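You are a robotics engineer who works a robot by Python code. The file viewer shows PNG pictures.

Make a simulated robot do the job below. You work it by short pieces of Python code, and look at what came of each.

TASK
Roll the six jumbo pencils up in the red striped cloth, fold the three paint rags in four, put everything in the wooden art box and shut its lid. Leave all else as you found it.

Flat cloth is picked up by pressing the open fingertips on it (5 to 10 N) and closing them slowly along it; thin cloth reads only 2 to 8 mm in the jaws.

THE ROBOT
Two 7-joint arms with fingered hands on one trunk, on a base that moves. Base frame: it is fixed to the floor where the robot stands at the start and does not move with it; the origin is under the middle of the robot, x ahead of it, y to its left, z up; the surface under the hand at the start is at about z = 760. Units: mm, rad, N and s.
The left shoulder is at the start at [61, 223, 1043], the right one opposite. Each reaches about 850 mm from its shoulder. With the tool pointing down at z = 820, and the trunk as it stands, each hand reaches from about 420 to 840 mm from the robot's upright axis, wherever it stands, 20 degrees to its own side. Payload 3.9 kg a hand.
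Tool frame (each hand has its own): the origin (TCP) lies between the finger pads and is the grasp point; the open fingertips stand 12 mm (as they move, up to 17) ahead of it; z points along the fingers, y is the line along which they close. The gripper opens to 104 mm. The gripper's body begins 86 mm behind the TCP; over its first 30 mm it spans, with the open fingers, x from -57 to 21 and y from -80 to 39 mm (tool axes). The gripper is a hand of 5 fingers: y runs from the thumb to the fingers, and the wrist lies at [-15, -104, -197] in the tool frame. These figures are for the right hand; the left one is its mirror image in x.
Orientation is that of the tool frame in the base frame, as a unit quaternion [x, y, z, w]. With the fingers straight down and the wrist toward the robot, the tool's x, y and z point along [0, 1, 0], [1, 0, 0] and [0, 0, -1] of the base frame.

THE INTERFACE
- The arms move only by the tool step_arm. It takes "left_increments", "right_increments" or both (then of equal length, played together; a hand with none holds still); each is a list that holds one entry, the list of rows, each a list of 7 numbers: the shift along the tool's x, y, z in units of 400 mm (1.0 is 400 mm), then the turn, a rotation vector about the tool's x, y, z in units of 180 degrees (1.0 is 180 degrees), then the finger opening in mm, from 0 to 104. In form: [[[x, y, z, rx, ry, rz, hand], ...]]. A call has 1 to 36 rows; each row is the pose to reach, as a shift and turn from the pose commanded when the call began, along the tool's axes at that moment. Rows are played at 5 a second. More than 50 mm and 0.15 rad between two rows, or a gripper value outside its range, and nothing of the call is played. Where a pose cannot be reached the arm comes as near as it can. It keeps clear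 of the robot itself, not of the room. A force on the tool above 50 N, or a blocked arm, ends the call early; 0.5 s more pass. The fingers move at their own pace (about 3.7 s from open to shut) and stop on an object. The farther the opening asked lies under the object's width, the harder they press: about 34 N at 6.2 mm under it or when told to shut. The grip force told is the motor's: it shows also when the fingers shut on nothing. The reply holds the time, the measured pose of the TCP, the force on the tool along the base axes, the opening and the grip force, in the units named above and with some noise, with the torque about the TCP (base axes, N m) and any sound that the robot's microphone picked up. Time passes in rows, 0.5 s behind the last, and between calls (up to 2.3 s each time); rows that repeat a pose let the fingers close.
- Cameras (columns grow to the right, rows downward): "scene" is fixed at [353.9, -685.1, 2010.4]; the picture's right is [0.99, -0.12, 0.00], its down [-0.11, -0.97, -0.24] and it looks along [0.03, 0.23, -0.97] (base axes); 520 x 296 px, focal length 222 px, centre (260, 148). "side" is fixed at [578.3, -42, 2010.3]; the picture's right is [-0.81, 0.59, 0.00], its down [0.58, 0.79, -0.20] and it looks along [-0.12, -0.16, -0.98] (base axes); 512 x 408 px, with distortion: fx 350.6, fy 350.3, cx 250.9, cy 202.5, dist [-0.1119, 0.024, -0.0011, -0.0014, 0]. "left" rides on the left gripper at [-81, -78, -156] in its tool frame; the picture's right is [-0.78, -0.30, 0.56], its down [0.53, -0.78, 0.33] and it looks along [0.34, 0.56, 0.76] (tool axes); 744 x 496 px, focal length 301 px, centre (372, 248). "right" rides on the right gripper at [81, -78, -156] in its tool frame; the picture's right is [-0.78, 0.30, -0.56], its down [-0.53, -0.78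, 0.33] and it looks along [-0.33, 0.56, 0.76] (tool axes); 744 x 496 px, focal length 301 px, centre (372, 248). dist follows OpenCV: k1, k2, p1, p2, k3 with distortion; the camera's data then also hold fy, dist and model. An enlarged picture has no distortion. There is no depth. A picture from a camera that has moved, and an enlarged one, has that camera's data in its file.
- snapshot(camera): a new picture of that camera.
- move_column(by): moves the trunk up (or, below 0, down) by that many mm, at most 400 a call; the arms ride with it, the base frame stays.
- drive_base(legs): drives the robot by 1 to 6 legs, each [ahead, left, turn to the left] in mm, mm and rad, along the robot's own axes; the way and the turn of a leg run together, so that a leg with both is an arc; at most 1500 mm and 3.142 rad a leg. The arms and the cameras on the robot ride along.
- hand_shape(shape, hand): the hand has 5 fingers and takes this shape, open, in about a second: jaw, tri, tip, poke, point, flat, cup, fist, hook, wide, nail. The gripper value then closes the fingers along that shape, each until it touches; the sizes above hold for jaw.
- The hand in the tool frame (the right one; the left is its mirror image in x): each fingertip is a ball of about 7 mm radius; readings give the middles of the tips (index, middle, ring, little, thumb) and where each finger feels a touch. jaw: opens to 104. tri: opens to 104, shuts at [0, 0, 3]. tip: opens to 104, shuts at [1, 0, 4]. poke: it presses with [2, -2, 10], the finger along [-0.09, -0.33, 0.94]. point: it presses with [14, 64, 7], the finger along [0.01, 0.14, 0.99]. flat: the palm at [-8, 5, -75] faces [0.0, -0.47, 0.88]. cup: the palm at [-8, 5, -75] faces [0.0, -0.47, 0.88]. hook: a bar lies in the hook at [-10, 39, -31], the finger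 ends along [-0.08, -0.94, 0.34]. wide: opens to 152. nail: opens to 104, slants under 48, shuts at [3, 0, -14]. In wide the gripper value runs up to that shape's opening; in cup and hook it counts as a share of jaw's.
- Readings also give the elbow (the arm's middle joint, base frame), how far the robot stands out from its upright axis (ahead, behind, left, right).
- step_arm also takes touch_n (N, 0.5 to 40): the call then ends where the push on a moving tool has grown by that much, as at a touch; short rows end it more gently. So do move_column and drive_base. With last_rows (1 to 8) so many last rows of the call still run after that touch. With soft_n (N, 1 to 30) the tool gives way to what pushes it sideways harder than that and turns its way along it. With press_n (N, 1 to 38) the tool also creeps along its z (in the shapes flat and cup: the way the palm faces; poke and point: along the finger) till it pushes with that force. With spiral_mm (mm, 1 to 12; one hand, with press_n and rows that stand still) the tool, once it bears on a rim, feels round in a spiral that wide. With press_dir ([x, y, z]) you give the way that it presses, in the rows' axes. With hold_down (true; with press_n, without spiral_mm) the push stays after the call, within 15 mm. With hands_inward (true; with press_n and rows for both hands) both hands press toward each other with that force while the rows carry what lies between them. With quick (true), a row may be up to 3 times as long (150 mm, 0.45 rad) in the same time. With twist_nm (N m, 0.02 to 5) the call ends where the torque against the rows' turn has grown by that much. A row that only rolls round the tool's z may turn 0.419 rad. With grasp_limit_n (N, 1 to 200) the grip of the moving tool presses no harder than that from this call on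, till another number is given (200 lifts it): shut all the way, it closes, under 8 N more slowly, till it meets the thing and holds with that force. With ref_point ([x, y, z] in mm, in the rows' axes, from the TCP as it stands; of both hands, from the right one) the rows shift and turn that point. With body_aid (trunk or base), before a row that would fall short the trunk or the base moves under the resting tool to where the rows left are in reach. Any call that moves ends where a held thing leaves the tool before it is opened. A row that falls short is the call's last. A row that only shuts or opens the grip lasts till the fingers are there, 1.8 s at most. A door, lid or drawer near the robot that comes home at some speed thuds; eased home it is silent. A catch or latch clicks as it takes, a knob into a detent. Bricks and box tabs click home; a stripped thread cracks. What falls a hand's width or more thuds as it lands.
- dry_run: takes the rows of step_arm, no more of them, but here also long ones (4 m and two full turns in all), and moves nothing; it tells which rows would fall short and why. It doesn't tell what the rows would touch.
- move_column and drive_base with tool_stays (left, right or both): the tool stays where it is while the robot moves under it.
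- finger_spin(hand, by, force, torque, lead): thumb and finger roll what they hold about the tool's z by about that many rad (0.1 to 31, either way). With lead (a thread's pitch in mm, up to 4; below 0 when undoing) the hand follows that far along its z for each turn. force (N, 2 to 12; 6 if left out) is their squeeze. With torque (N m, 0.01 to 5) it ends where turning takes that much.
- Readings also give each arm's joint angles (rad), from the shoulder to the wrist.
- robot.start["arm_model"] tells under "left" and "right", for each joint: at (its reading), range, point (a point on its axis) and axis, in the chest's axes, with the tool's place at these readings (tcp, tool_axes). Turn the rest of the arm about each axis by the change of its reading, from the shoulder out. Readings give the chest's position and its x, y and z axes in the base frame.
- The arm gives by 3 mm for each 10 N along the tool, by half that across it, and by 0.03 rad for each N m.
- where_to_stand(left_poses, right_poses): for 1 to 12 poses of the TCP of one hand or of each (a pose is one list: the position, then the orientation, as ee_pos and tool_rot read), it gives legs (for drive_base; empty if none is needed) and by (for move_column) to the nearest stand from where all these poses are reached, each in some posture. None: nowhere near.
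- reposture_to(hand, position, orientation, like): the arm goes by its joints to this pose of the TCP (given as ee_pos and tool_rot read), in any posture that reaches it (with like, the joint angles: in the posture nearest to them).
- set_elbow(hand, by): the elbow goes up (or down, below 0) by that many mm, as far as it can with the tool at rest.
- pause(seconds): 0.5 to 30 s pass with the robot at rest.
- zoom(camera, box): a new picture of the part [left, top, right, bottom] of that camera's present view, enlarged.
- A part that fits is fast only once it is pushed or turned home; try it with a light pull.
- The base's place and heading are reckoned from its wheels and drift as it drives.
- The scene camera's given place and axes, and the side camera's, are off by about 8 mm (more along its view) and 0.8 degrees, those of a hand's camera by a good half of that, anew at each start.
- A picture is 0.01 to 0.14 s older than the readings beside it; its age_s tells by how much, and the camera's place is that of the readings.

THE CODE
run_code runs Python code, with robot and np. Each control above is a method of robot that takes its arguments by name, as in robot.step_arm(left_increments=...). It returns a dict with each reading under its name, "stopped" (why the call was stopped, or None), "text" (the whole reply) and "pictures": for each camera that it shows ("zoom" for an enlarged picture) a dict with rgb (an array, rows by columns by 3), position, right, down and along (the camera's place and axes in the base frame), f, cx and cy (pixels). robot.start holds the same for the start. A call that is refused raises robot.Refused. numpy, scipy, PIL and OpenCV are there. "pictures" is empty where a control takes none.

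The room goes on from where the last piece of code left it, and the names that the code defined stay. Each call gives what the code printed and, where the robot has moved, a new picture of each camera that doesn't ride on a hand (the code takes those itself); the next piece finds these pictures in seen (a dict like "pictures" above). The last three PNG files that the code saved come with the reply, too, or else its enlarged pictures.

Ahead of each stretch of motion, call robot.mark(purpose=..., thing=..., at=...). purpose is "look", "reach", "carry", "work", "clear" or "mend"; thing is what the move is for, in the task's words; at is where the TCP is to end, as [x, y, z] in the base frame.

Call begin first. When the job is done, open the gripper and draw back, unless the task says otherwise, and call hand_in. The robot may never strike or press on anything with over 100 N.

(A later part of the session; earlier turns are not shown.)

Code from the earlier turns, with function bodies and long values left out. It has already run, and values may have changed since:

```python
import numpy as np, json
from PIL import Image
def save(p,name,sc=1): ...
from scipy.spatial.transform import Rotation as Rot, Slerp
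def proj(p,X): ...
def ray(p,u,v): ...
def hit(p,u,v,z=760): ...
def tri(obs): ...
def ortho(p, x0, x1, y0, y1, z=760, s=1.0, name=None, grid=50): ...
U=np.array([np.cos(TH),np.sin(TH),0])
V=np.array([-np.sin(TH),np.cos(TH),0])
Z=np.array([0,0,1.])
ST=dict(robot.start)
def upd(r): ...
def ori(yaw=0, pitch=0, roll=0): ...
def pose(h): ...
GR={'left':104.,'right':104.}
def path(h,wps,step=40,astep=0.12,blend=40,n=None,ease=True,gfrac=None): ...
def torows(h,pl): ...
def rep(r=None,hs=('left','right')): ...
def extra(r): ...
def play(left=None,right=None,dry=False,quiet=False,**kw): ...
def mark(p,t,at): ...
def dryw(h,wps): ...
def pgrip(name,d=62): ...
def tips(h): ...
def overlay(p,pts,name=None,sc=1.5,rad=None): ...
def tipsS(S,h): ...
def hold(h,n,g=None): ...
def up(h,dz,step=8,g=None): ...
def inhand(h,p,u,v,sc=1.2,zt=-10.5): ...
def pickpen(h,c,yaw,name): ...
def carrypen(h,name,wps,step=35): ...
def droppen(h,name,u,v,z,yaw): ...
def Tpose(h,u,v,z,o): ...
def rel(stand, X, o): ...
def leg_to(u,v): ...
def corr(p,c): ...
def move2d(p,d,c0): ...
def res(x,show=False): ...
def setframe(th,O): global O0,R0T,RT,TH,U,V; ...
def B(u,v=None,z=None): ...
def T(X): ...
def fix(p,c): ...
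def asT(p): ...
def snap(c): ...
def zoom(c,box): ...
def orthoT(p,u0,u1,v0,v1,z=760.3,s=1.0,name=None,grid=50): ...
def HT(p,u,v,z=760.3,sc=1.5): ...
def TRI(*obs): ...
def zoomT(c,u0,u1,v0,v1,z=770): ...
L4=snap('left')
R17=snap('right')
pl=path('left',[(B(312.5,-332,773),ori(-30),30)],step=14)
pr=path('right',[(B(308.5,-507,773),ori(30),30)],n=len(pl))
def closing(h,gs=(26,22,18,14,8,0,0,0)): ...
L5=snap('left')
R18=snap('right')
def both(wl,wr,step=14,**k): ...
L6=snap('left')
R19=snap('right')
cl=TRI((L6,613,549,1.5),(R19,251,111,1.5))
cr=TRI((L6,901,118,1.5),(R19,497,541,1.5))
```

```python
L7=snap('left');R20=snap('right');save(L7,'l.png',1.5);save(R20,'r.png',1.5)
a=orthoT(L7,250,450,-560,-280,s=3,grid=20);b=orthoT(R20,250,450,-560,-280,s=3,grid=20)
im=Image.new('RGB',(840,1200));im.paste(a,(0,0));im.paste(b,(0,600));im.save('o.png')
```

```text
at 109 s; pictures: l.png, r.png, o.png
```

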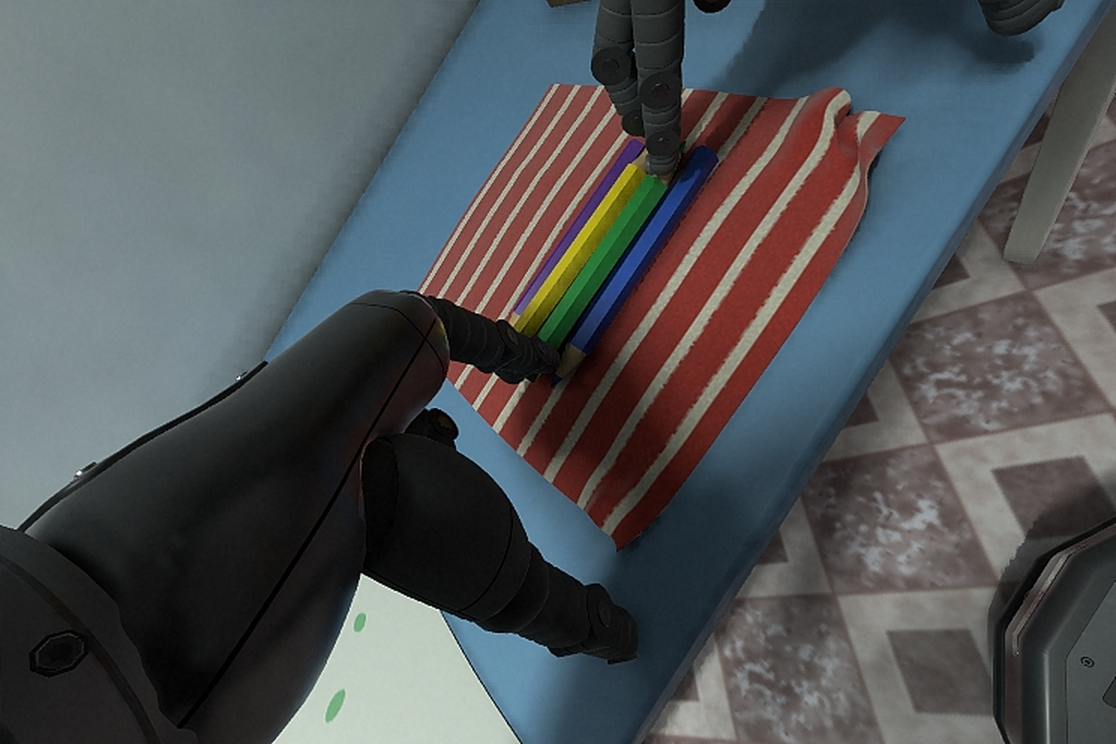

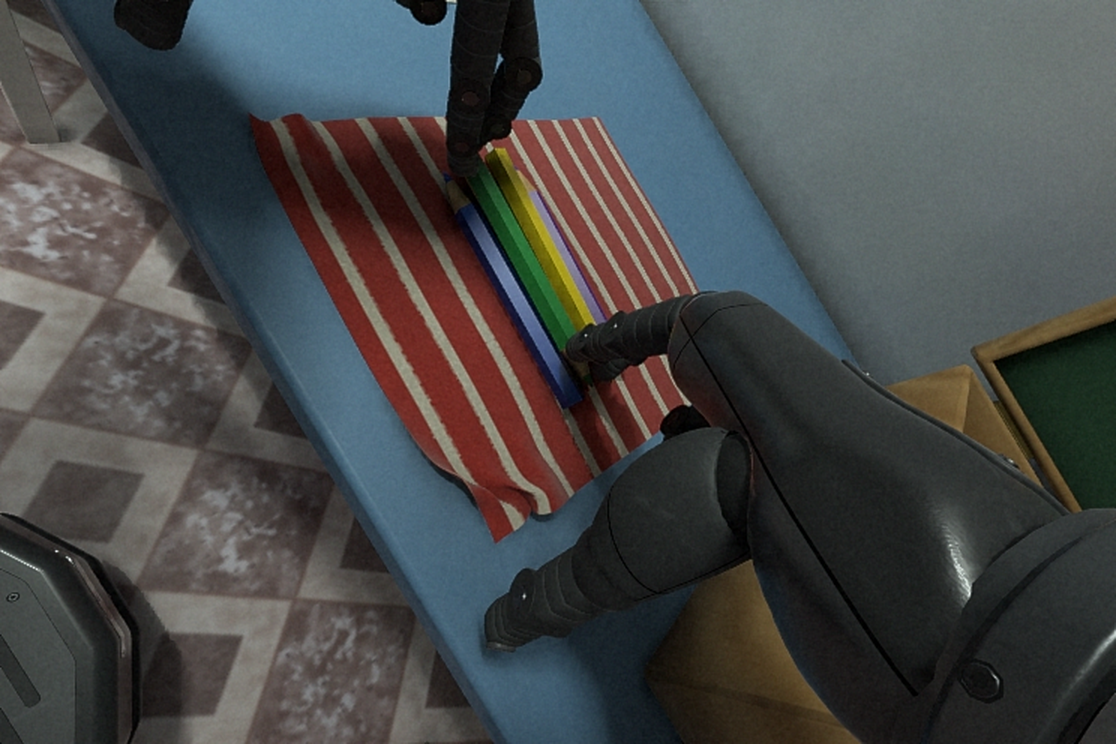

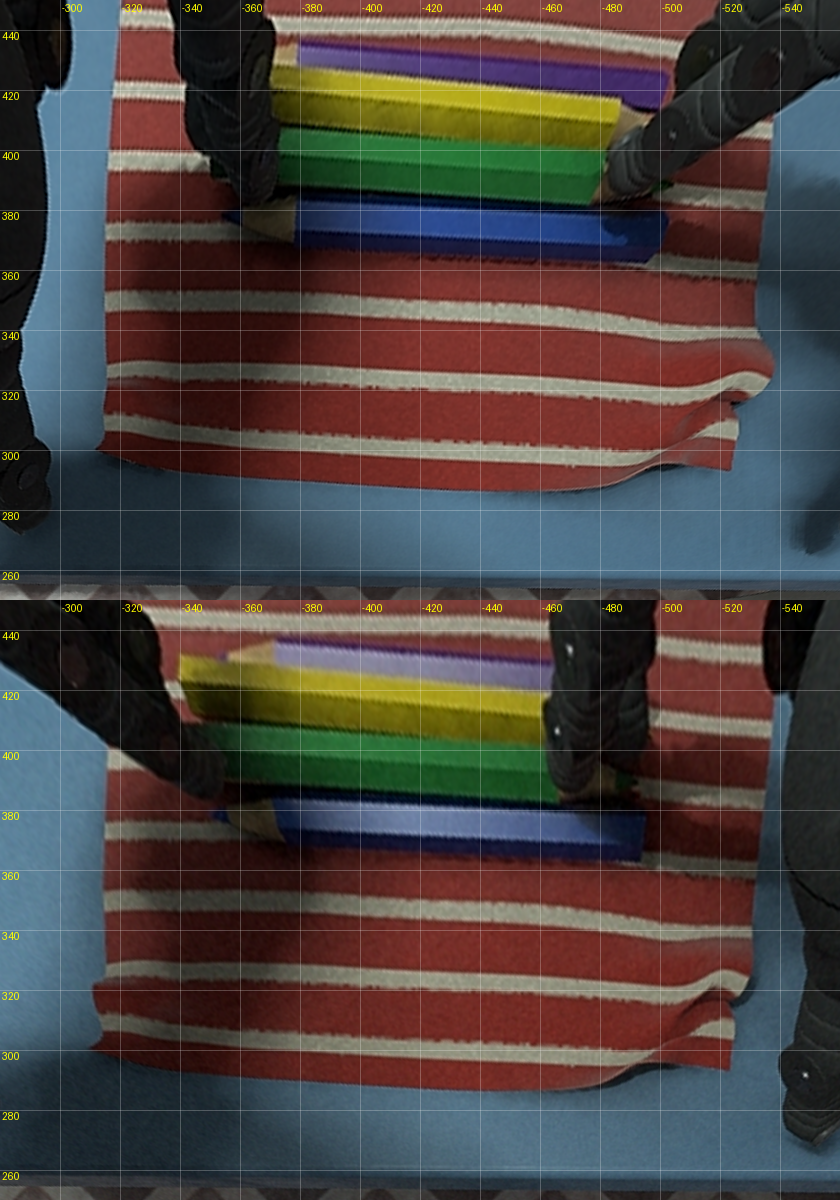

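```python
mark('mend','red striped cloth',B(319,-497,771))
wl=[(B(322,-335,790),ori(-40),42),(B(323.5,-337,774),ori(-42),42)];wr=[(B(318,-500,790),ori(40),42),(B(318.5,-496,774),ori(42),42)]
pl=[(p,r,g) for (p,r,_),g in zip(path('left',wl[:1],n=11,ease=False),np.linspace(98,42,11))]+[(B(323,-336,782),ori(-41),42),(wl[1][0],wl[1][1],42)]
pr=[(p,r,g) for (p,r,_),g in zip(path('right',wr[:1],n=11,ease=False),np.linspace(98,42,11))]+[(B(318,-498,782),ori(41),42),(wr[1][0],wr[1][1],42)]
pl=[(p+Z*(6*np.sin(np.pi*min(i+1,11)/11)),r,g) for i,(p,r,g) in enumerate(pl)];pr=[(p+Z*(6*np.sin(np.pi*min(i+1,11)/11)),r,g) for i,(p,r,g) in enumerate(pr)]
play(left=pl,right=pr,quiet=True)
play(left=hold('left',4),right=hold('right',4),press_n=7)
print(ST['left_fingertips'],ST['right_fingertips'])
L7=snap('left');R20=snap('right');save(L7,'l.png',1.5);save(R20,'r.png',1.5)
```

```text
| left_touch: [-, -, -, -, [-3.5, -33.5, 12.2]] / right_touch: [-, -, -, -, [5.2, -33.1, 11.5]] / left joints allow a turn about the tool's z of: [0.349, -5.76] / right joints allow a turn about the tool's z of: [0.349, -0.175]
left T [ 323.7 -337.4  772. ] F [0.1 1.1 8.5] w 42.0 gf 0.0 q [1.51, 0.82, -1.54, 2.08, -2.16, 0.98, -2.49]
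right T [ 318.5 -495.4  771.7] F [ 0.1 -0.5  9. ] w 40.3 gf 0.0 q [-1.0, 2.56, 0.83, 2.09, 0.89, -0.55, 1.18]
[[-9.5, 28.2, 3.7], [8.4, 27.2, 3.5], [25.3, -7.1, -55.9], [36.3, -8.1, -61.5], [0.0, -29.6, 3.3]] [[9.3, 29.2, 3.9], [-8.3, 28.3, 4.1], [-25.0, -6.3, -54.5], [-35.9, -8.6, -62.1], [0.4, -29.4, 2.8]]
at 114 s; pictures: scene, side, l.png, r.png
```

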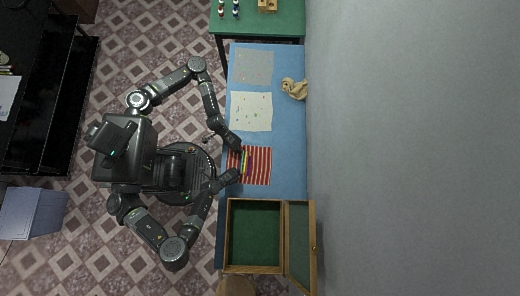

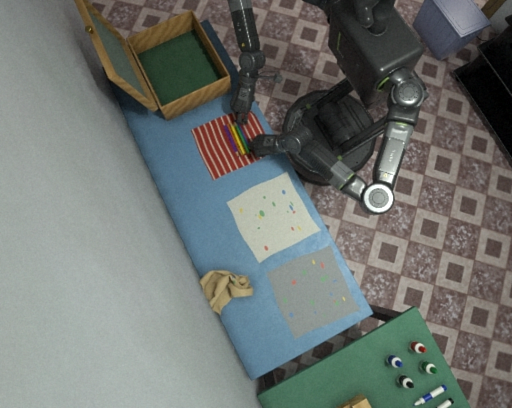

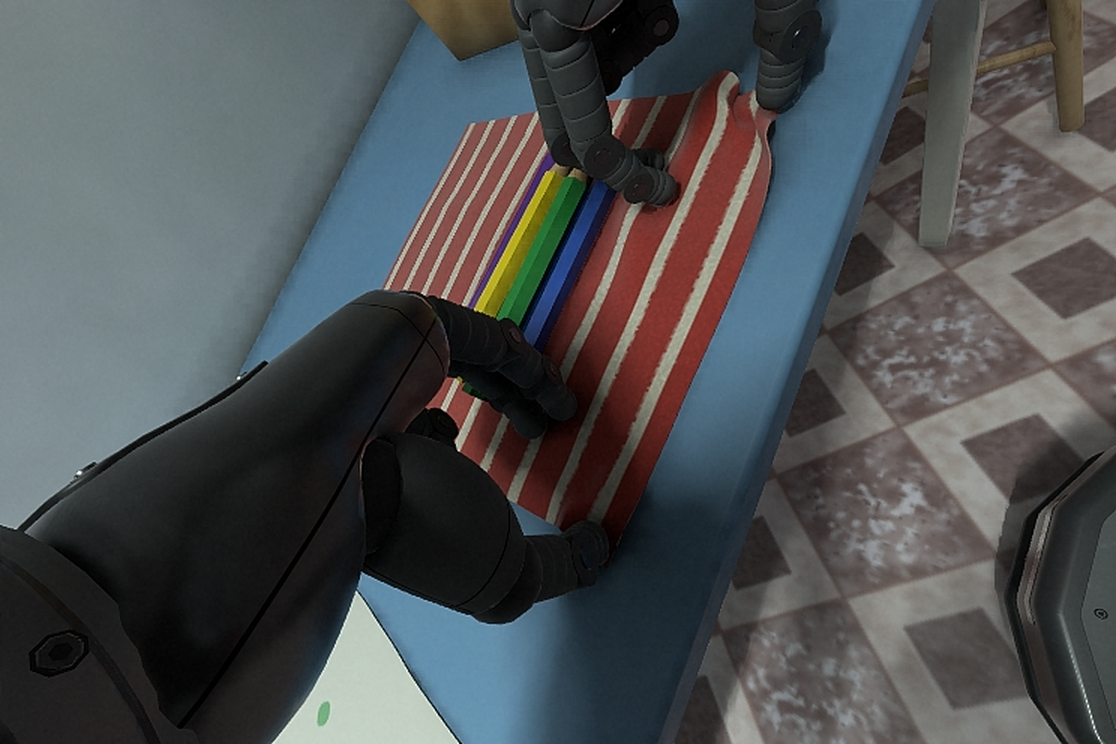

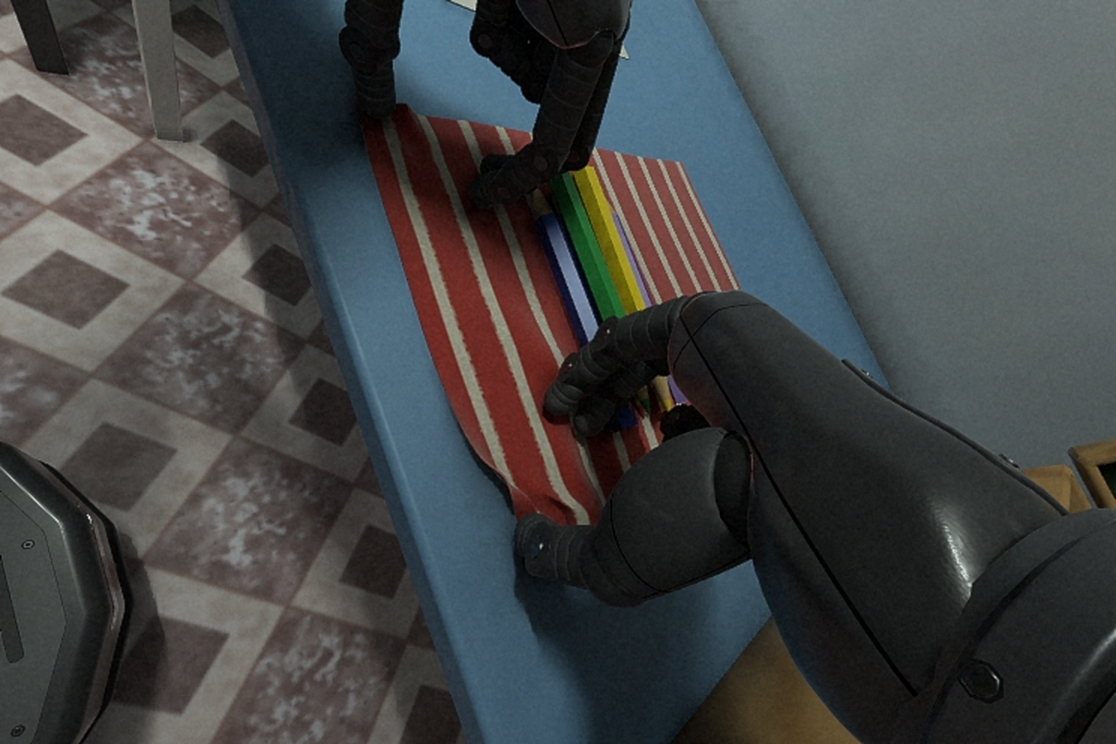

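```python
gs=(38,34,30,26,22,18,14,8,0,0,0)
play(left=closing('left',gs),right=closing('right',gs),press_n=7,grasp_limit_n=200)
print(ST['left_fingertips'],ST['right_fingertips'])
save(zoomT('left',280,360,-540,-465),'l.png',1.3);save(zoomT('right',280,360,-370,-295),'r.png',1.3);save(snap('right'),'r2.png',1.5)
```

```text
| left_touch: [[-8.2, 12.3, 12.4], -, -, -, -] / right_touch: [[6.4, 10.5, 12.4], -, -, -, -] / left joints allow a turn about the tool's z of: [0.349, -5.76] / right joints allow a turn about the tool's z of: [0.349, -0.175]
left T [ 322.6 -338.6  771.6] F [-1.8  0.6  8.5] w 1.5 gf 34.0 q [1.5, 0.82, -1.53, 2.08, -2.17, 0.98, -2.49]
right T [ 319.1 -496.2  771.5] F [10.7 -2.4  8.4] w 2.1 gf 33.5 q [-1.0, 2.55, 0.83, 2.09, 0.88, -0.54, 1.18]
[[-10.9, 10.0, 3.9], [9.4, -2.2, -2.3], [24.7, -5.5, -65.7], [37.2, -4.6, -71.5], [-3.5, 3.2, -1.0]] [[10.2, 9.2, 4.1], [-9.9, 4.1, 1.2], [-24.5, -4.3, -64.9], [-37.7, -5.8, -70.1], [2.9, -1.2, 0.1]]
at 121 s; pictures: scene, side, l.png, r.png, r2.png
```

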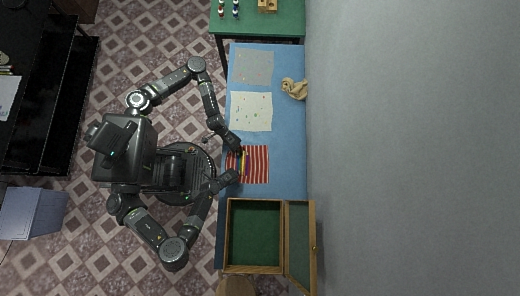

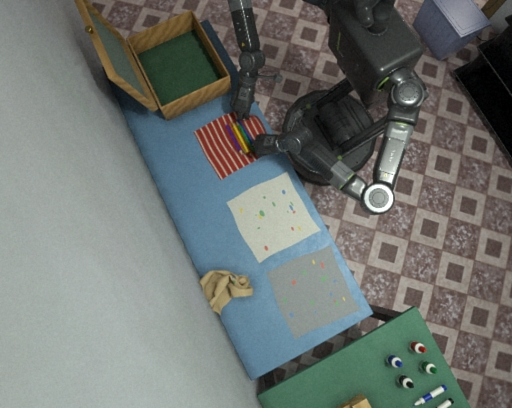

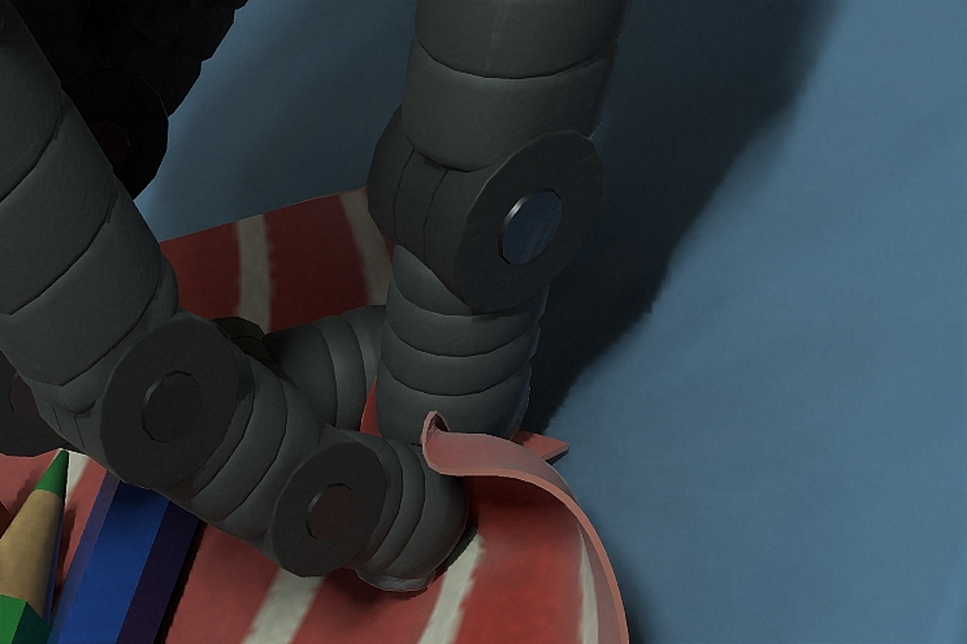

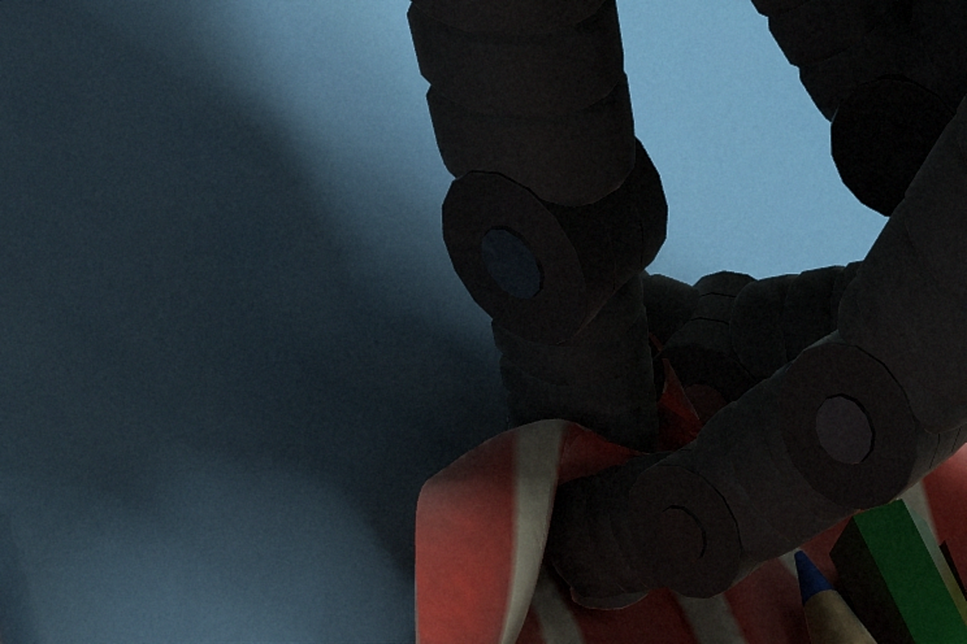

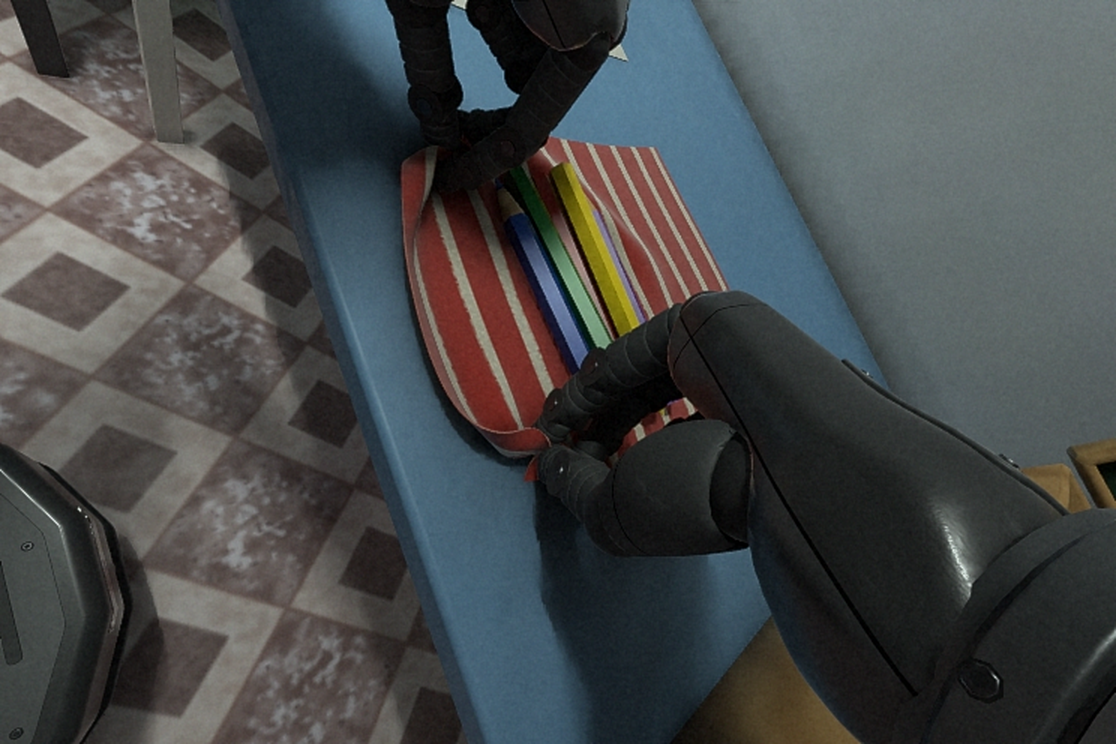

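```python
mark('work','red striped cloth',B(338,-498,806))
play(**both([(B(325,-338,790),None),(B(341,-337,806),None)],[(B(321,-496,790),None),(B(337,-498,806),None)],step=7))
print(ST['left_fingertips'],ST['right_fingertips'])
L6=snap('left');R19=snap('right');save(L6,'l.png',1.5);save(R19,'r.png',1.5);save(zoomT('side',270,560,-560,-290),'a.png',2)
```

```text
| left joints allow a turn about the tool's z of: [0.175, -5.76] / right joints allow a turn about the tool's z of: [0.524, -0.175]
left T [ 342.  -336.1  802.2] F [-0.3 -0.1 -0.1] w 1.5 gf 33.4 q [1.57, 0.81, -1.5, 2.04, -2.05, 1.01, -2.56]
right T [ 336.4 -498.3  802.7] F [ 0.1  0.  -0.2] w 0.4 gf 33.7 q [-0.9, 2.56, 0.82, 2.05, 1.11, -0.51, 1.02]
[[-10.9, 10.0, 3.9], [9.4, -2.2, -2.3], [25.0, -4.2, -66.0], [37.2, -4.6, -71.5], [-3.5, 3.2, -1.0]] [[10.1, 10.0, 5.5], [-9.5, 3.7, 2.2], [-24.5, -4.3, -64.9], [-37.7, -5.8, -70.1], [2.5, 0.3, 0.2]]
at 124 s; pictures: scene, side, l.png, r.png, a.png
```

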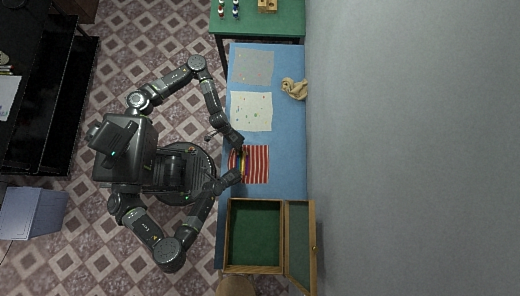

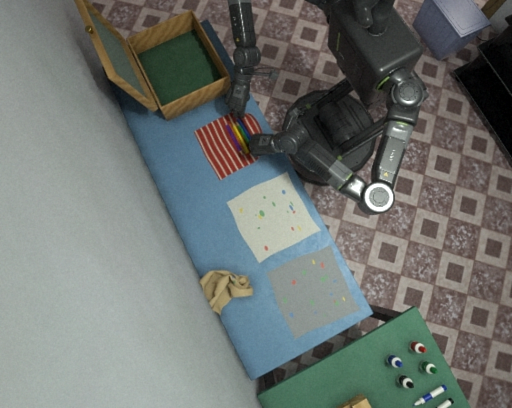

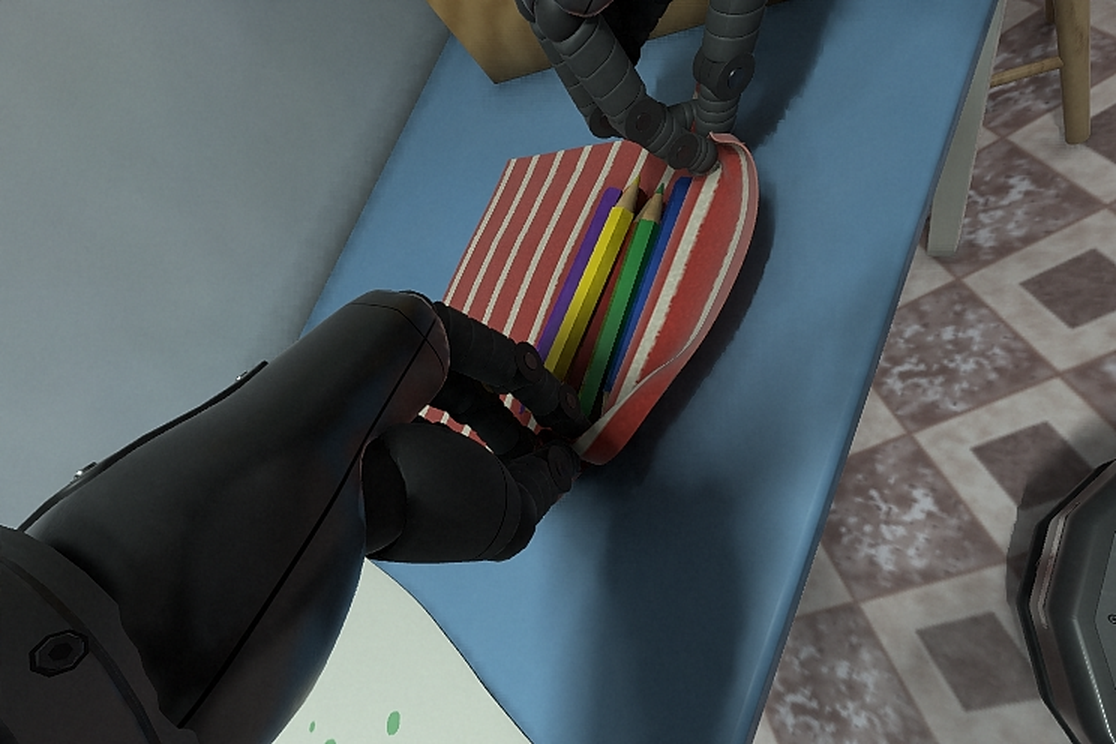

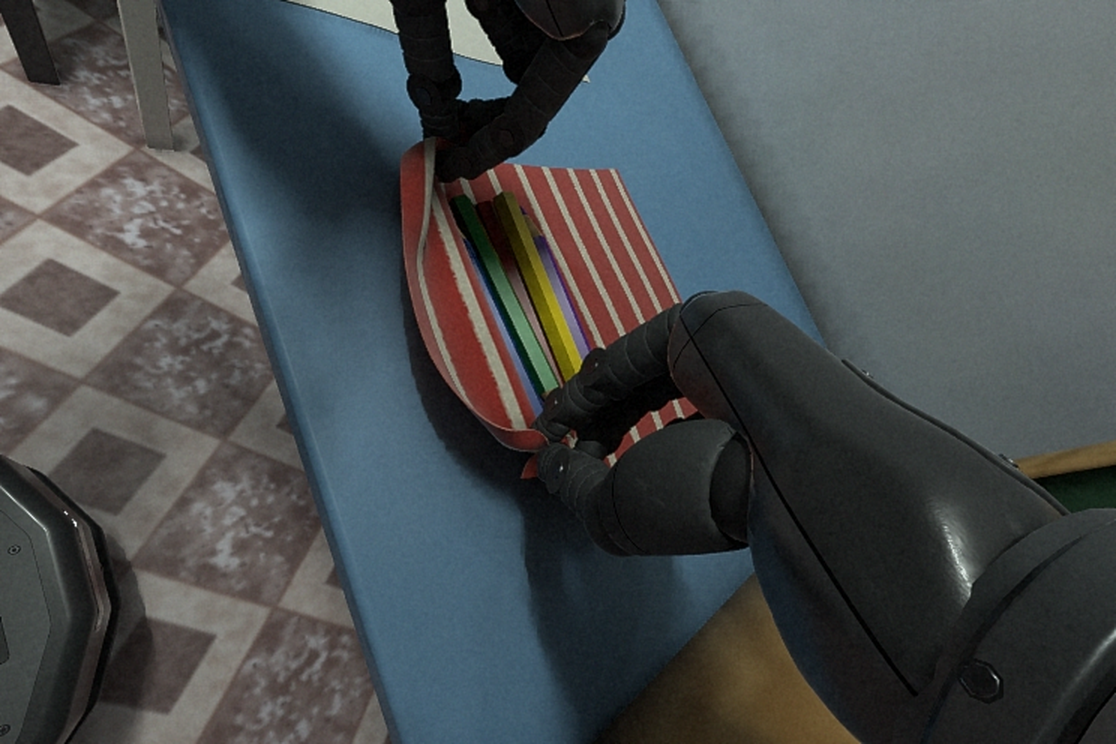

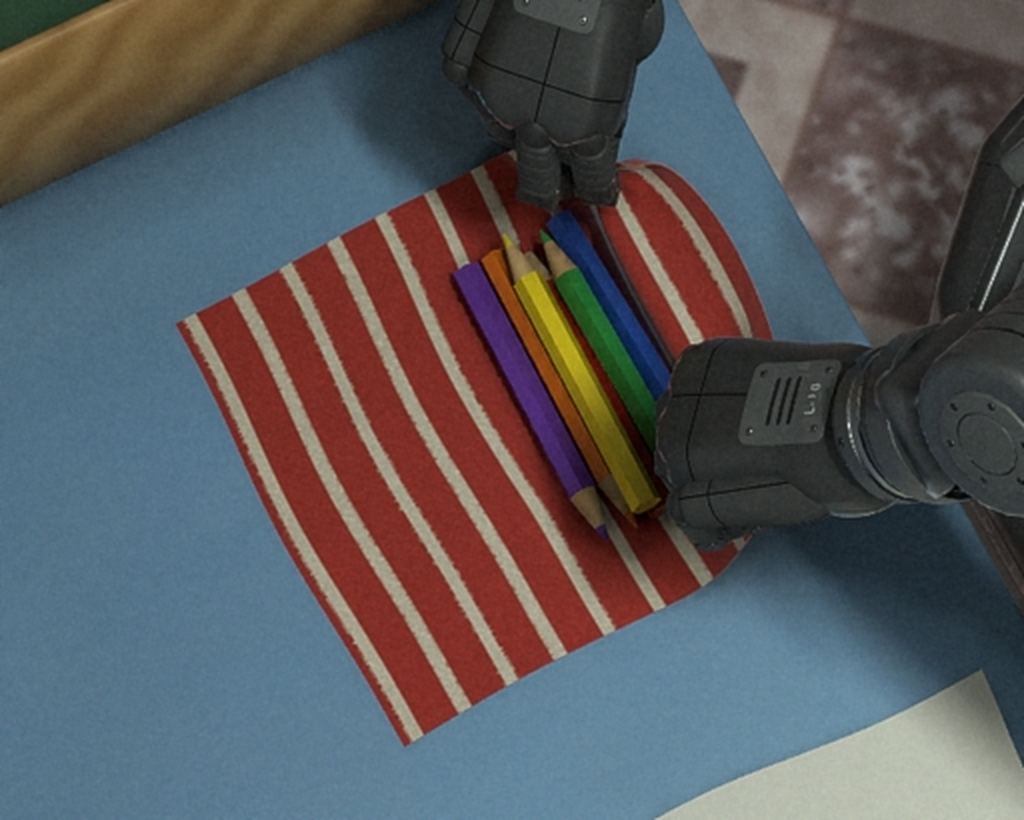

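```python
def wori(yaw,wp=0,wr=0): return Rot.from_rotvec(U*np.radians(wr))*Rot.from_rotvec(-V*np.radians(wp))*ori(yaw)
wl=[(B(362,-333,812),wori(-50,-22)),(B(384,-331,810),wori(-55,-42))];wr=[(B(356,-502,812),wori(50,-22)),(B(378,-505,810),wori(55,-42))]
m=both(wl,wr,step=8,astep=0.08); play(**m,dry=True)
m2=both(wl+[(B(410,-331,795),wori(-55,-60))],wr+[(B(405,-505,795),wori(55,-60))],step=8,astep=0.08); play(**m2,dry=True)
```

```text
DRY left hand would fall short: row 7, 8, 9, 10, 11, 12 (row 7: joint 7 at its end (1 is at the shoulder); short by 6.0 mm and 0.087 rad; another posture of the arm reaches the last pose; with body_aid the robot looks for a place from which the rows are in reach)
right hand would fall short: row 7, 8, 9, 10, 11, 12 (row 7: joint 1, 2 at its end (1 is at the shoulder); short by 3.0 mm and 0.035 rad; another posture of the arm reaches the last pose; with body_aid the robot looks for a place from which the rows are in reach)
left fingertips at the last pose, as now bent (base frame): [[324.0, -399.0, 809.0], [338.0, -378.0, 807.0], [390.0, -377.0, 847.0], [402.0, -370.0, 844.0], [330.0, -390.0, 811.0]]
right fingertips at the last pose, as now bent (base frame): [[298.0, -541.0, 806.0], [305.0, -560.0, 801.0], [354.0, -582.0, 845.0], [362.0, -592.0, 843.0], [298.0, -554.0, 811.0]]
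DRY left hand would fall short: row 7, 8, 9, 10, 11, 12, 13, 14, 15, 16 (row 7: joint 7 at its end (1 is at the shoulder); short by 6.0 mm and 0.105 rad; the last pose is in reach with the trunk moved by -150.0 mm; with body_aid the robot looks for a place from which the rows are in reach)
right hand would fall short: row 7, 8, 9, 10, 11, 12, 13, 14, 15, 16 (row 7: joint 1, 2 at its end (1 is at the shoulder); short by 4.0 mm and 0.052 rad; the last pose is in reach with the trunk moved by -150.0 mm; with body_aid the robot looks for a place from which the rows are in reach)
left fingertips at the last pose, as now bent (base frame): [[349.0, -403.0, 795.0], [363.0, -382.0, 790.0], [425.0, -382.0, 812.0], [435.0, -375.0, 806.0], [356.0, -394.0, 796.0]]
right fingertips at the last pose, as now bent (base frame): [[324.0, -545.0, 792.0], [329.0, -564.0, 784.0], [389.0, -587.0, 811.0], [396.0, -597.0, 806.0], [326.0, -558.0, 796.0]]
at 125 s; pictures: scene, side
```

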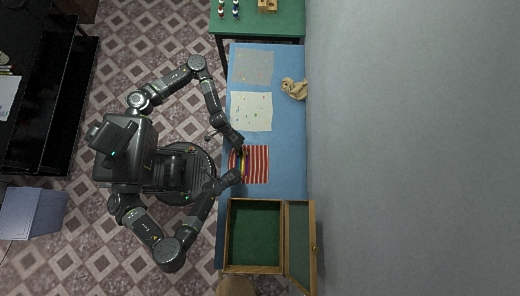

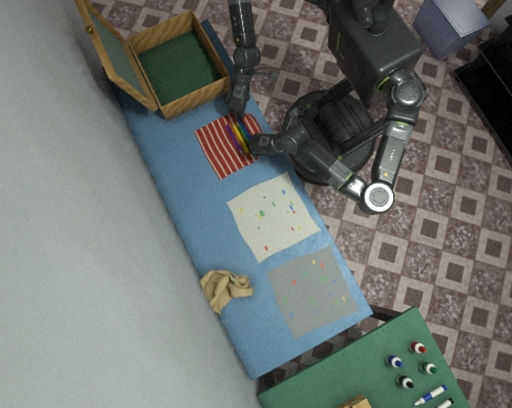

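```python
AM=robot.start['arm_model']
def chest(): return np.array(ST['chest position'],float),np.array(ST['chest axes'],float).T
def fk(h,q,ch=None,full=False):
    m=AM[h]; R=np.eye(3); t=np.zeros(3); pts=[];ax=[]
    for i in range(7):
        a=np.array(m['axis'][i]);p=np.array(m['point'][i]); pts.append(R@p+t);ax.append(R@a)
        Ri=Rot.from_rotvec(a*(q[i]-m['at'][i])).as_matrix(); t=R@(p-Ri@p)+t; R=R@Ri
    c,C=ch or chest(); P=C@(R@np.array(m['tcp'])+t)+c; O=C@R@np.array(m['tool_axes']).T
    if full: return P,O,np.array(pts)@C.T+c,np.array(ax)@C.T
    return P,O
def ik(h,X,o,q0,ch=None,it=60,marg=0.03):
    q=np.array(q0,float); rg=np.array(AM[h]['range']); lo,hi=rg[:,0]+marg,rg[:,1]-marg; Om=o.as_matrix()
    for k in range(it):
        P,O,pts,ax=fk(h,q,ch,True); e=np.r_[(X-P)/300,Rot.from_matrix(Om@O.T).as_rotvec()]
        if np.linalg.norm(e)<1e-3: break
        J=np.vstack([np.cross(ax,P-pts).T/300,ax.T]); free=np.ones(7,bool)
        for _ in range(3):
            Jf=J*free; dq=Jf.T@np.linalg.solve(Jf@Jf.T+1e-3*np.eye(6),e)
            bad=((q+dq>hi)&(q>=hi-1e-6))|((q+dq<lo)&(q<=lo+1e-6))
            if not (bad&free).any(): break
            free&=~bad
        dq*=min(1,0.3/max(1e-9,np.abs(dq).max())); q=np.clip(q+dq,lo,hi)
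    return q,np.linalg.norm(e[:3])*300,np.linalg.norm(e[3:])
for h in('left','right'):
    P,O=fk(h,ST[h+'_joint angles']);print(P-pose(h)[0],(Rot.from_matrix(O).inv()*pose(h)[1]).magnitude())
print(ST['chest position'],ST['chest axes'],ST['left_elbow'],ST['right_elbow'])
for h,s,X in(('left',-1,B(395,-331,805)),('right',1,B(390,-505,805))):
    for yaw in(20,30,42,55):
        print(h,yaw,[(wp,round(float(ik(h,X,wori(s*yaw,wp),ST[h+'_joint angles'])[2]),2)) for wp in(-20,-30,-40,-50,-60)])
```

```text
[-0.6  2.   1.3] 0.003083786865265724
[-1.   2.5  1.4] 0.0028017636935475485
[-185.2, -404.6, 1049.2] [[0.9735, -0.1418, -0.1794], [0.1441, 0.9896, -0.0001], [0.1776, -0.0258, 0.9838]] [150.0, -2.0, 1002.0] [47.0, -834.0, 1163.0]
left 20 [(-20, 0.0), (-30, 0.0), (-40, 0.0), (-50, 0.0), (-60, 0.0)]
left 30 [(-20, 0.0), (-30, 0.0), (-40, 0.0), (-50, 0.0), (-60, 0.02)]
left 42 [(-20, 0.0), (-30, 0.04), (-40, 0.1), (-50, 0.14), (-60, 0.13)]
left 55 [(-20, 0.27), (-30, 0.24), (-40, 0.26), (-50, 0.24), (-60, 0.15)]
right 20 [(-20, 0.04), (-30, 0.08), (-40, 0.12), (-50, 0.17), (-60, 0.21)]
right 30 [(-20, 0.04), (-30, 0.07), (-40, 0.12), (-50, 0.16), (-60, 0.21)]
right 42 [(-20, 0.03), (-30, 0.07), (-40, 0.12), (-50, 0.16), (-60, 0.21)]
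right 55 [(-20, 0.04), (-30, 0.08), (-40, 0.13), (-50, 0.18), (-60, 0.22)]
at 125 s; pictures: none, as the robot has not moved
```

```python
def selfmotion(h,X,o,q0,sgn,n=80,ds=0.06,ch=None):
    q=np.array(q0,float); out=[]; prev=None; rg=np.array(AM[h]['range'])
    for k in range(n):
        P,O,pts,ax=fk(h,q,ch,True); J=np.vstack([np.cross(ax,P-pts).T/300,ax.T]); nv=np.linalg.svd(J)[2][-1]
        if prev is None: nv*=sgn*np.sign(nv[0])
        elif nv@prev<0: nv=-nv
        prev=nv; q=q+ds*nv
        for _ in range(3):
            P,O,pts,ax=fk(h,q,ch,True); J=np.vstack([np.cross(ax,P-pts).T/300,ax.T]); e=np.r_[(X-P)/300,Rot.from_matrix(o.as_matrix()@O.T).as_rotvec()]; q=q+np.linalg.pinv(J)@e
        out.append((q.copy(),T(pts[3]),float(np.min(np.minimum(q-rg[:,0],rg[:,1]-q)))))
    return out
for h in ('right',):
  X,o=pose(h)
  for sg in(1,):
    for q,e,m in selfmotion(h,X,o,ST[h+'_joint angles'],sg)[::5]:
        print(np.round(q,2).tolist(),e,round(m,2),[round(float(ik(h,B(390,-505,805),wori(40,wp),q)[2]),2) for wp in(-30,-45,-60)])
```

```text
[-0.88, 2.57, 0.79, 2.04, 1.1, -0.48, 1.04] [ 168.8 -809.6 1169.4] -0.01 [0.07, 0.14, 0.21]
[-0.78, 2.67, 0.65, 2.04, 1.01, -0.36, 1.21] [ 167.6 -783.  1200.1] -0.11 [0.07, 0.14, 0.21]
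[-0.72, 2.75, 0.55, 2.04, 0.88, -0.27, 1.42] [ 165.7 -759.3 1220.8] -0.19 [0.07, 0.14, 0.21]
[-0.69, 2.81, 0.49, 2.04, 0.7, -0.21, 1.64] [ 163.9 -741.7 1233.3] -0.25 [0.07, 0.14, 0.21]
[-0.66, 2.86, 0.45, 2.04, 0.51, -0.18, 1.86] [ 162.4 -728.4 1241.3] -0.29 [0.07, 0.14, 0.21]
[-0.64, 2.89, 0.42, 2.04, 0.32, -0.17, 2.08] [ 161.1 -717.7 1247.1] -0.33 [0.07, 0.17, 0.24]
[-0.63, 2.92, 0.39, 2.04, 0.12, -0.16, 2.3] [ 159.8 -708.1 1251.7] -0.36 [0.14, 0.17, 0.24]
[-0.62, 2.95, 0.37, 2.04, -0.08, -0.16, 2.52] [ 158.6 -698.9 1255.7] -0.39 [0.14, 0.17, 0.24]
[-0.61, 2.99, 0.34, 2.04, -0.28, -0.16, 2.74] [ 157.2 -689.2 1259.4] -0.42 [0.14, 0.17, 0.24]
[-0.59, 3.02, 0.31, 2.04, -0.47, -0.18, 2.96] [ 155.6 -678.  1263.2] -0.46 [0.14, 0.17, 0.24]
[-0.58, 3.07, 0.28, 2.04, -0.66, -0.21, 3.18] [ 153.4 -664.  1267.1] -0.5 [0.14, 0.17, 0.24]
[-0.56, 3.13, 0.23, 2.04, -0.84, -0.25, 3.41] [ 150.3 -644.4 1271.2] -0.56 [0.14, 0.17, 0.24]
[-0.55, 3.22, 0.17, 2.04, -0.99, -0.34, 3.62] [ 145.1 -614.9 1274.4] -0.66 [0.14, 0.17, 0.24]
[-0.53, 3.36, 0.07, 2.04, -1.09, -0.46, 3.81] [ 137.1 -572.9 1272.9] -0.81 [0.14, 0.17, 0.24]
[-0.53, 3.52, -0.04, 2.04, -1.13, -0.62, 3.96] [ 126.5 -523.7 1261.8] -0.96 [0.14, 0.17, 0.24]
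[-0.55, 3.69, -0.17, 2.04, -1.12, -0.79, 4.09] [ 114.9 -475.9 1239.7] -1.13 [0.14, 0.17, 0.24]
at 125 s; pictures: none, as the robot has not moved
```

```python
X,o=pose('right')
for q,e,m in selfmotion('right',X,o,ST['right_joint angles'],-1)[::5]:
    print(np.round(q,2).tolist(),e,round(m,2),[round(float(ik('right',B(390,-505,805),wori(40,wp),q)[2]),2) for wp in(-30,-45,-60)])
c,C=chest()
for dz in(0,-60,-120,-168):
    print(dz,[[round(float(ik(h,X,wori(s*35,wp),ST[h+'_joint angles'],(c+Z*dz,C))[2]),2) for wp in(-20,-30,-45,-60)] for h,s,X in(('left',-1,B(395,-331,805)),('right',1,B(390,-505,805)))])
for du in(-100,-50,50,100):
    print('du',du,[[round(float(ik(h,X,wori(s*35,wp),ST[h+'_joint angles'],(c+U*du,C))[2]),2) for wp in(-20,-30,-45,-60)] for h,s,X in(('left',-1,B(395,-331,805)),('right',1,B(390,-505,805)))])
```

```text
[-0.93, 2.54, 0.85, 2.04, 1.11, -0.53, 0.99] [ 169.  -819.5 1155.1] 0.03 [0.07, 0.14, 0.21]
[-1.07, 2.45, 1.03, 2.04, 1.13, -0.66, 0.87] [ 168.2 -839.8 1117.1] 0.08 [0.07, 0.14, 0.21]
[-1.23, 2.4, 1.23, 2.04, 1.12, -0.79, 0.78] [ 165.9 -853.1 1078.4] -0.08 [0.07, 0.14, 0.21]
[-1.39, 2.37, 1.43, 2.04, 1.1, -0.91, 0.7] [ 162.6 -860.  1040.2] -0.24 [0.07, 0.14, 0.21]
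[-1.56, 2.36, 1.63, 2.04, 1.07, -1.03, 0.63] [ 158.2 -861.1 1002.4] -0.41 [0.07, 0.14, 0.21]
[-1.73, 2.38, 1.84, 2.04, 1.04, -1.14, 0.55] [ 152.8 -856.7  964.5] -0.58 [0.07, 0.14, 0.21]
[-1.89, 2.43, 2.03, 2.04, 0.99, -1.26, 0.48] [ 146.1 -846.   926.1] -0.74 [0.07, 0.14, 0.21]
[-2.04, 2.5, 2.22, 2.04, 0.93, -1.38, 0.39] [ 138.1 -828.1  887.6] -0.89 [0.07, 0.14, 0.21]
[-2.18, 2.6, 2.4, 2.04, 0.86, -1.51, 0.29] [ 128.7 -801.9  850.2] -1.02 [0.07, 0.14, 0.21]
[-2.28, 2.73, 2.56, 2.04, 0.77, -1.63, 0.17] [ 118.1 -767.2  816.7] -1.13 [0.07, 0.14, 0.21]
[-2.37, 2.87, 2.7, 2.04, 0.66, -1.75, 0.04] [ 107.  -725.4  790. ] -1.22 [0.07, 0.14, 0.21]
[-2.43, 3.02, 2.83, 2.04, 0.54, -1.84, -0.11] [  96.2 -678.9  772.2] -1.28 [0.07, 0.14, 0.21]
[-2.47, 3.18, 2.94, 2.04, 0.39, -1.92, -0.27] [  86.2 -630.7  764.1] -1.32 [0.07, 0.14, 0.21]
[-2.49, 3.33, 3.05, 2.04, 0.24, -1.97, -0.44] [  77.4 -583.   765.5] -1.34 [0.07, 0.14, 0.6]
[-2.5, 3.48, 3.15, 2.04, 0.08, -2.0, -0.61] [  70.1 -537.3  775.5] -1.35 [0.34, 0.14, 0.6]
[-2.49, 3.63, 3.26, 2.04, -0.07, -2.0, -0.79] [  64.3 -494.7  793.4] -1.34 [0.34, 0.14, 0.6]
0 [[0.0, 0.0, 0.0, 0.08], [0.03, 0.07, 0.14, 0.21]]
-60 [[0.0, 0.0, 0.0, 0.02], [0.02, 0.06, 0.12, 0.19]]
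-120 [[0.0, 0.0, 0.0, 0.01], [0.01, 0.05, 0.12, 0.18]]
-168 [[0.0, 0.0, 0.0, 0.02], [0.04, 0.06, 0.12, 0.18]]
du -100 [[0.11, 0.21, 0.24, 0.26], [0.13, 0.18, 0.26, 0.34]]
du -50 [[0.0, 0.06, 0.15, 0.18], [0.08, 0.12, 0.2, 0.27]]
du 50 [[0.0, 0.0, 0.0, 0.0], [0.0, 0.02, 0.08, 0.15]]
du 100 [[0.0, 0.0, 0.0, 0.0], [0.0, 0.0, 0.03, 0.1]]
at 125 s; pictures: none, as the robot has not moved
```

```python
for wp in(-35,-45,-55):
    r=robot.dry_run(right_increments=[torows('right',[(B(360,-503,812),wori(38,wp/2),0),(B(395,-505,802),wori(35,wp),0)])]);print(wp,r['text'].split('\n')[0])
for wr in(-30,-15,0,15,30):
    print(wr,[[round(float(ik('right',B(395,-505,802),wori(yaw,wp,wr),ST['right_joint angles'],marg=0.0)[2]),2) for wp in(-20,-35,-50)] for yaw in(0,25,50)])
print(ST['trunk travel left (down, up)'])
```

```text
-35 right hand would fall short: row 2 (row 2: joint 1, 2 at its end (1 is at the shoulder); short by 29.0 mm and 0.244 rad; another posture of the arm reaches the last pose; with body_aid the robot looks for a place from which the rows are in reach)
-45 right hand would fall short: row 2 (row 2: joint 1, 2 at its end (1 is at the shoulder); short by 36.0 mm and 0.384 rad; another posture of the arm reaches the last pose; with body_aid the robot looks for a place from which the rows are in reach)
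-55 right hand would fall short: row 1, 2 (row 1: joint 1, 2 at its end (1 is at the shoulder); short by 4.0 mm and 0.07 rad; another posture of the arm reaches the last pose; with body_aid the robot looks for a place from which the rows are in reach)
-30 [[0.23, 0.27, 0.32], [0.18, 0.22, 0.27], [0.15, 0.2, 0.25]]
-15 [[0.14, 0.19, 0.25], [0.1, 0.15, 0.2], [0.08, 0.14, 0.2]]
0 [[0.06, 0.12, 0.18], [0.03, 0.08, 0.15], [0.03, 0.09, 0.16]]
15 [[0.0, 0.05, 0.13], [0.0, 0.04, 0.12], [0.0, 0.07, 0.15]]
30 [[0.0, 0.02, 0.1], [0.0, 0.03, 0.11], [0.1, 0.16, 0.24]]
[-168.0, 223.0]
at 125 s; pictures: scene, side
```

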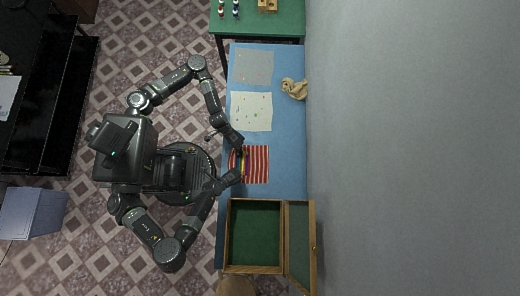

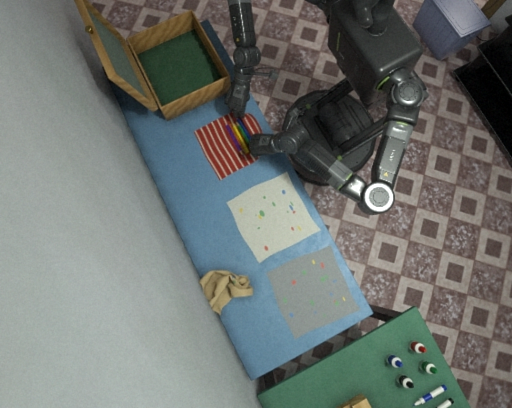

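```python
mark('work','red striped cloth',pose('right')[0])
r=upd(robot.move_column(by=-120,tool_stays='both'));extra(r);rep(r)
print(T(ST['chest position']),ST['chest axes'],T(ST['left_elbow']),T(ST['right_elbow']),ST['trunk travel left (down, up)'])
for wp in(-35,-45,-55):
    r=robot.dry_run(right_increments=[torows('right',[(B(360,-503,812),wori(38,wp/2),0),(B(395,-505,802),wori(35,wp),0)])],left_increments=[torows('left',[(B(365,-333,812),wori(-38,wp/2),0),(B(400,-331,802),wori(-35,wp),0)])]);print(wp,[l for l in r['text'].split('\n') if 'fingertips' not in l])
```

```text
left T [ 341.8 -336.1  802.9] F [ 0.1 -0.1 -0.2] w 1.5 gf 33.3 q [2.04, 0.83, -1.23, 2.21, -1.71, 1.35, -2.46]
right T [ 335.9 -497.4  802.7] F [0.1 0.4 0.3] w 0.2 gf 33.4 q [-0.3, 2.43, 1.0, 2.22, 1.66, -0.74, 0.75]
[ -58.2 -424.6  908.4] [[0.9044, -0.1317, -0.4059], [0.1441, 0.9896, -0.0001], [0.4017, -0.0584, 0.9139]] [209.2  27.7 912. ] [ 154.2 -848.4 1082. ] [-48.0, 343.0]
-35 ['every row is in reach']
-45 ['right hand would fall short: row 2 (row 2: joint 2 at its end (1 is at the shoulder); short by 12.0 mm and 0.14 rad; another posture of the arm reaches the last pose; with body_aid the robot looks for a place from which the rows are in reach)']
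-55 ['right hand would fall short: row 2 (row 2: joint 2 at its end (1 is at the shoulder); short by 20.0 mm and 0.262 rad; another posture of the arm reaches the last pose; with body_aid the robot looks for a place from which the rows are in reach)']
at 128 s; pictures: scene, side
```

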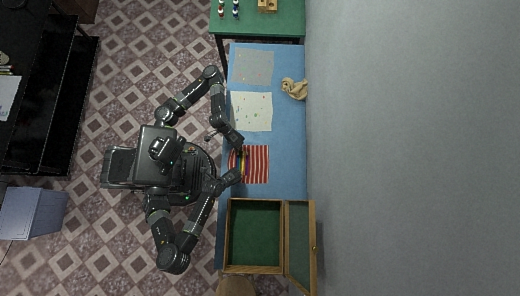

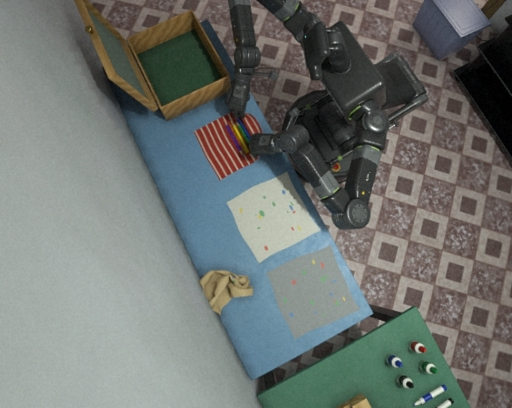

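```python
print([ (wp,np.round(ik('right',B(400,-505,800),wori(35,wp),ST['right_joint angles'])[2],3)) for wp in(-40,-50,-60)])
wl=[(B(362,-333,812),wori(-42,-20)),(B(386,-331,808),wori(-42,-40))];wr=[(B(356,-502,812),wori(42,-20)),(B(380,-505,808),wori(42,-38))]
m=both(wl,wr,step=8,astep=0.08); r=play(**m,dry=True)
mark('work','red striped cloth',B(380,-505,808))
if 'every row' in r['text']:
    play(**m)
    L6=snap('left');R19=snap('right');save(L6,'l.png',1.5);save(R19,'r.png',1.5);save(zoomT('scene',270,560,-560,-290),'a.png',2.5)
```

```text
[(-40, np.float64(0.09)), (-50, np.float64(0.169)), (-60, np.float64(0.239))]
DRY every row is in reach
left fingertips at the last pose, as now bent (base frame): [[328.0, -400.0, 804.0], [339.0, -377.0, 805.0], [389.0, -373.0, 848.0], [399.0, -364.0, 848.0], [333.0, -390.0, 807.0]]
right fingertips at the last pose, as now bent (base frame): [[303.0, -543.0, 802.0], [307.0, -564.0, 800.0], [349.0, -586.0, 850.0], [356.0, -597.0, 850.0], [301.0, -555.0, 808.0]]
  | left joints allow a turn about the tool's z of: [0.175, -2.094] / right joints allow a turn about the tool's z of: [0.0, -0.349]
left T [ 386.  -332.1  807.8] F [ 1.7 -3.3 -0.4] w 0.6 gf 34.5 q [2.0, 0.57, -1.24, 1.46, -1.2, 1.67, -2.75]
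right T [ 380.2 -505.   807.8] F [-0.4  2.9 -1.5] w 0.0 gf 33.9 q [-0.79, 2.55, 1.38, 1.52, 2.24, -1.36, 0.28]
at 132 s; pictures: scene, side, l.png, r.png, a.png
```

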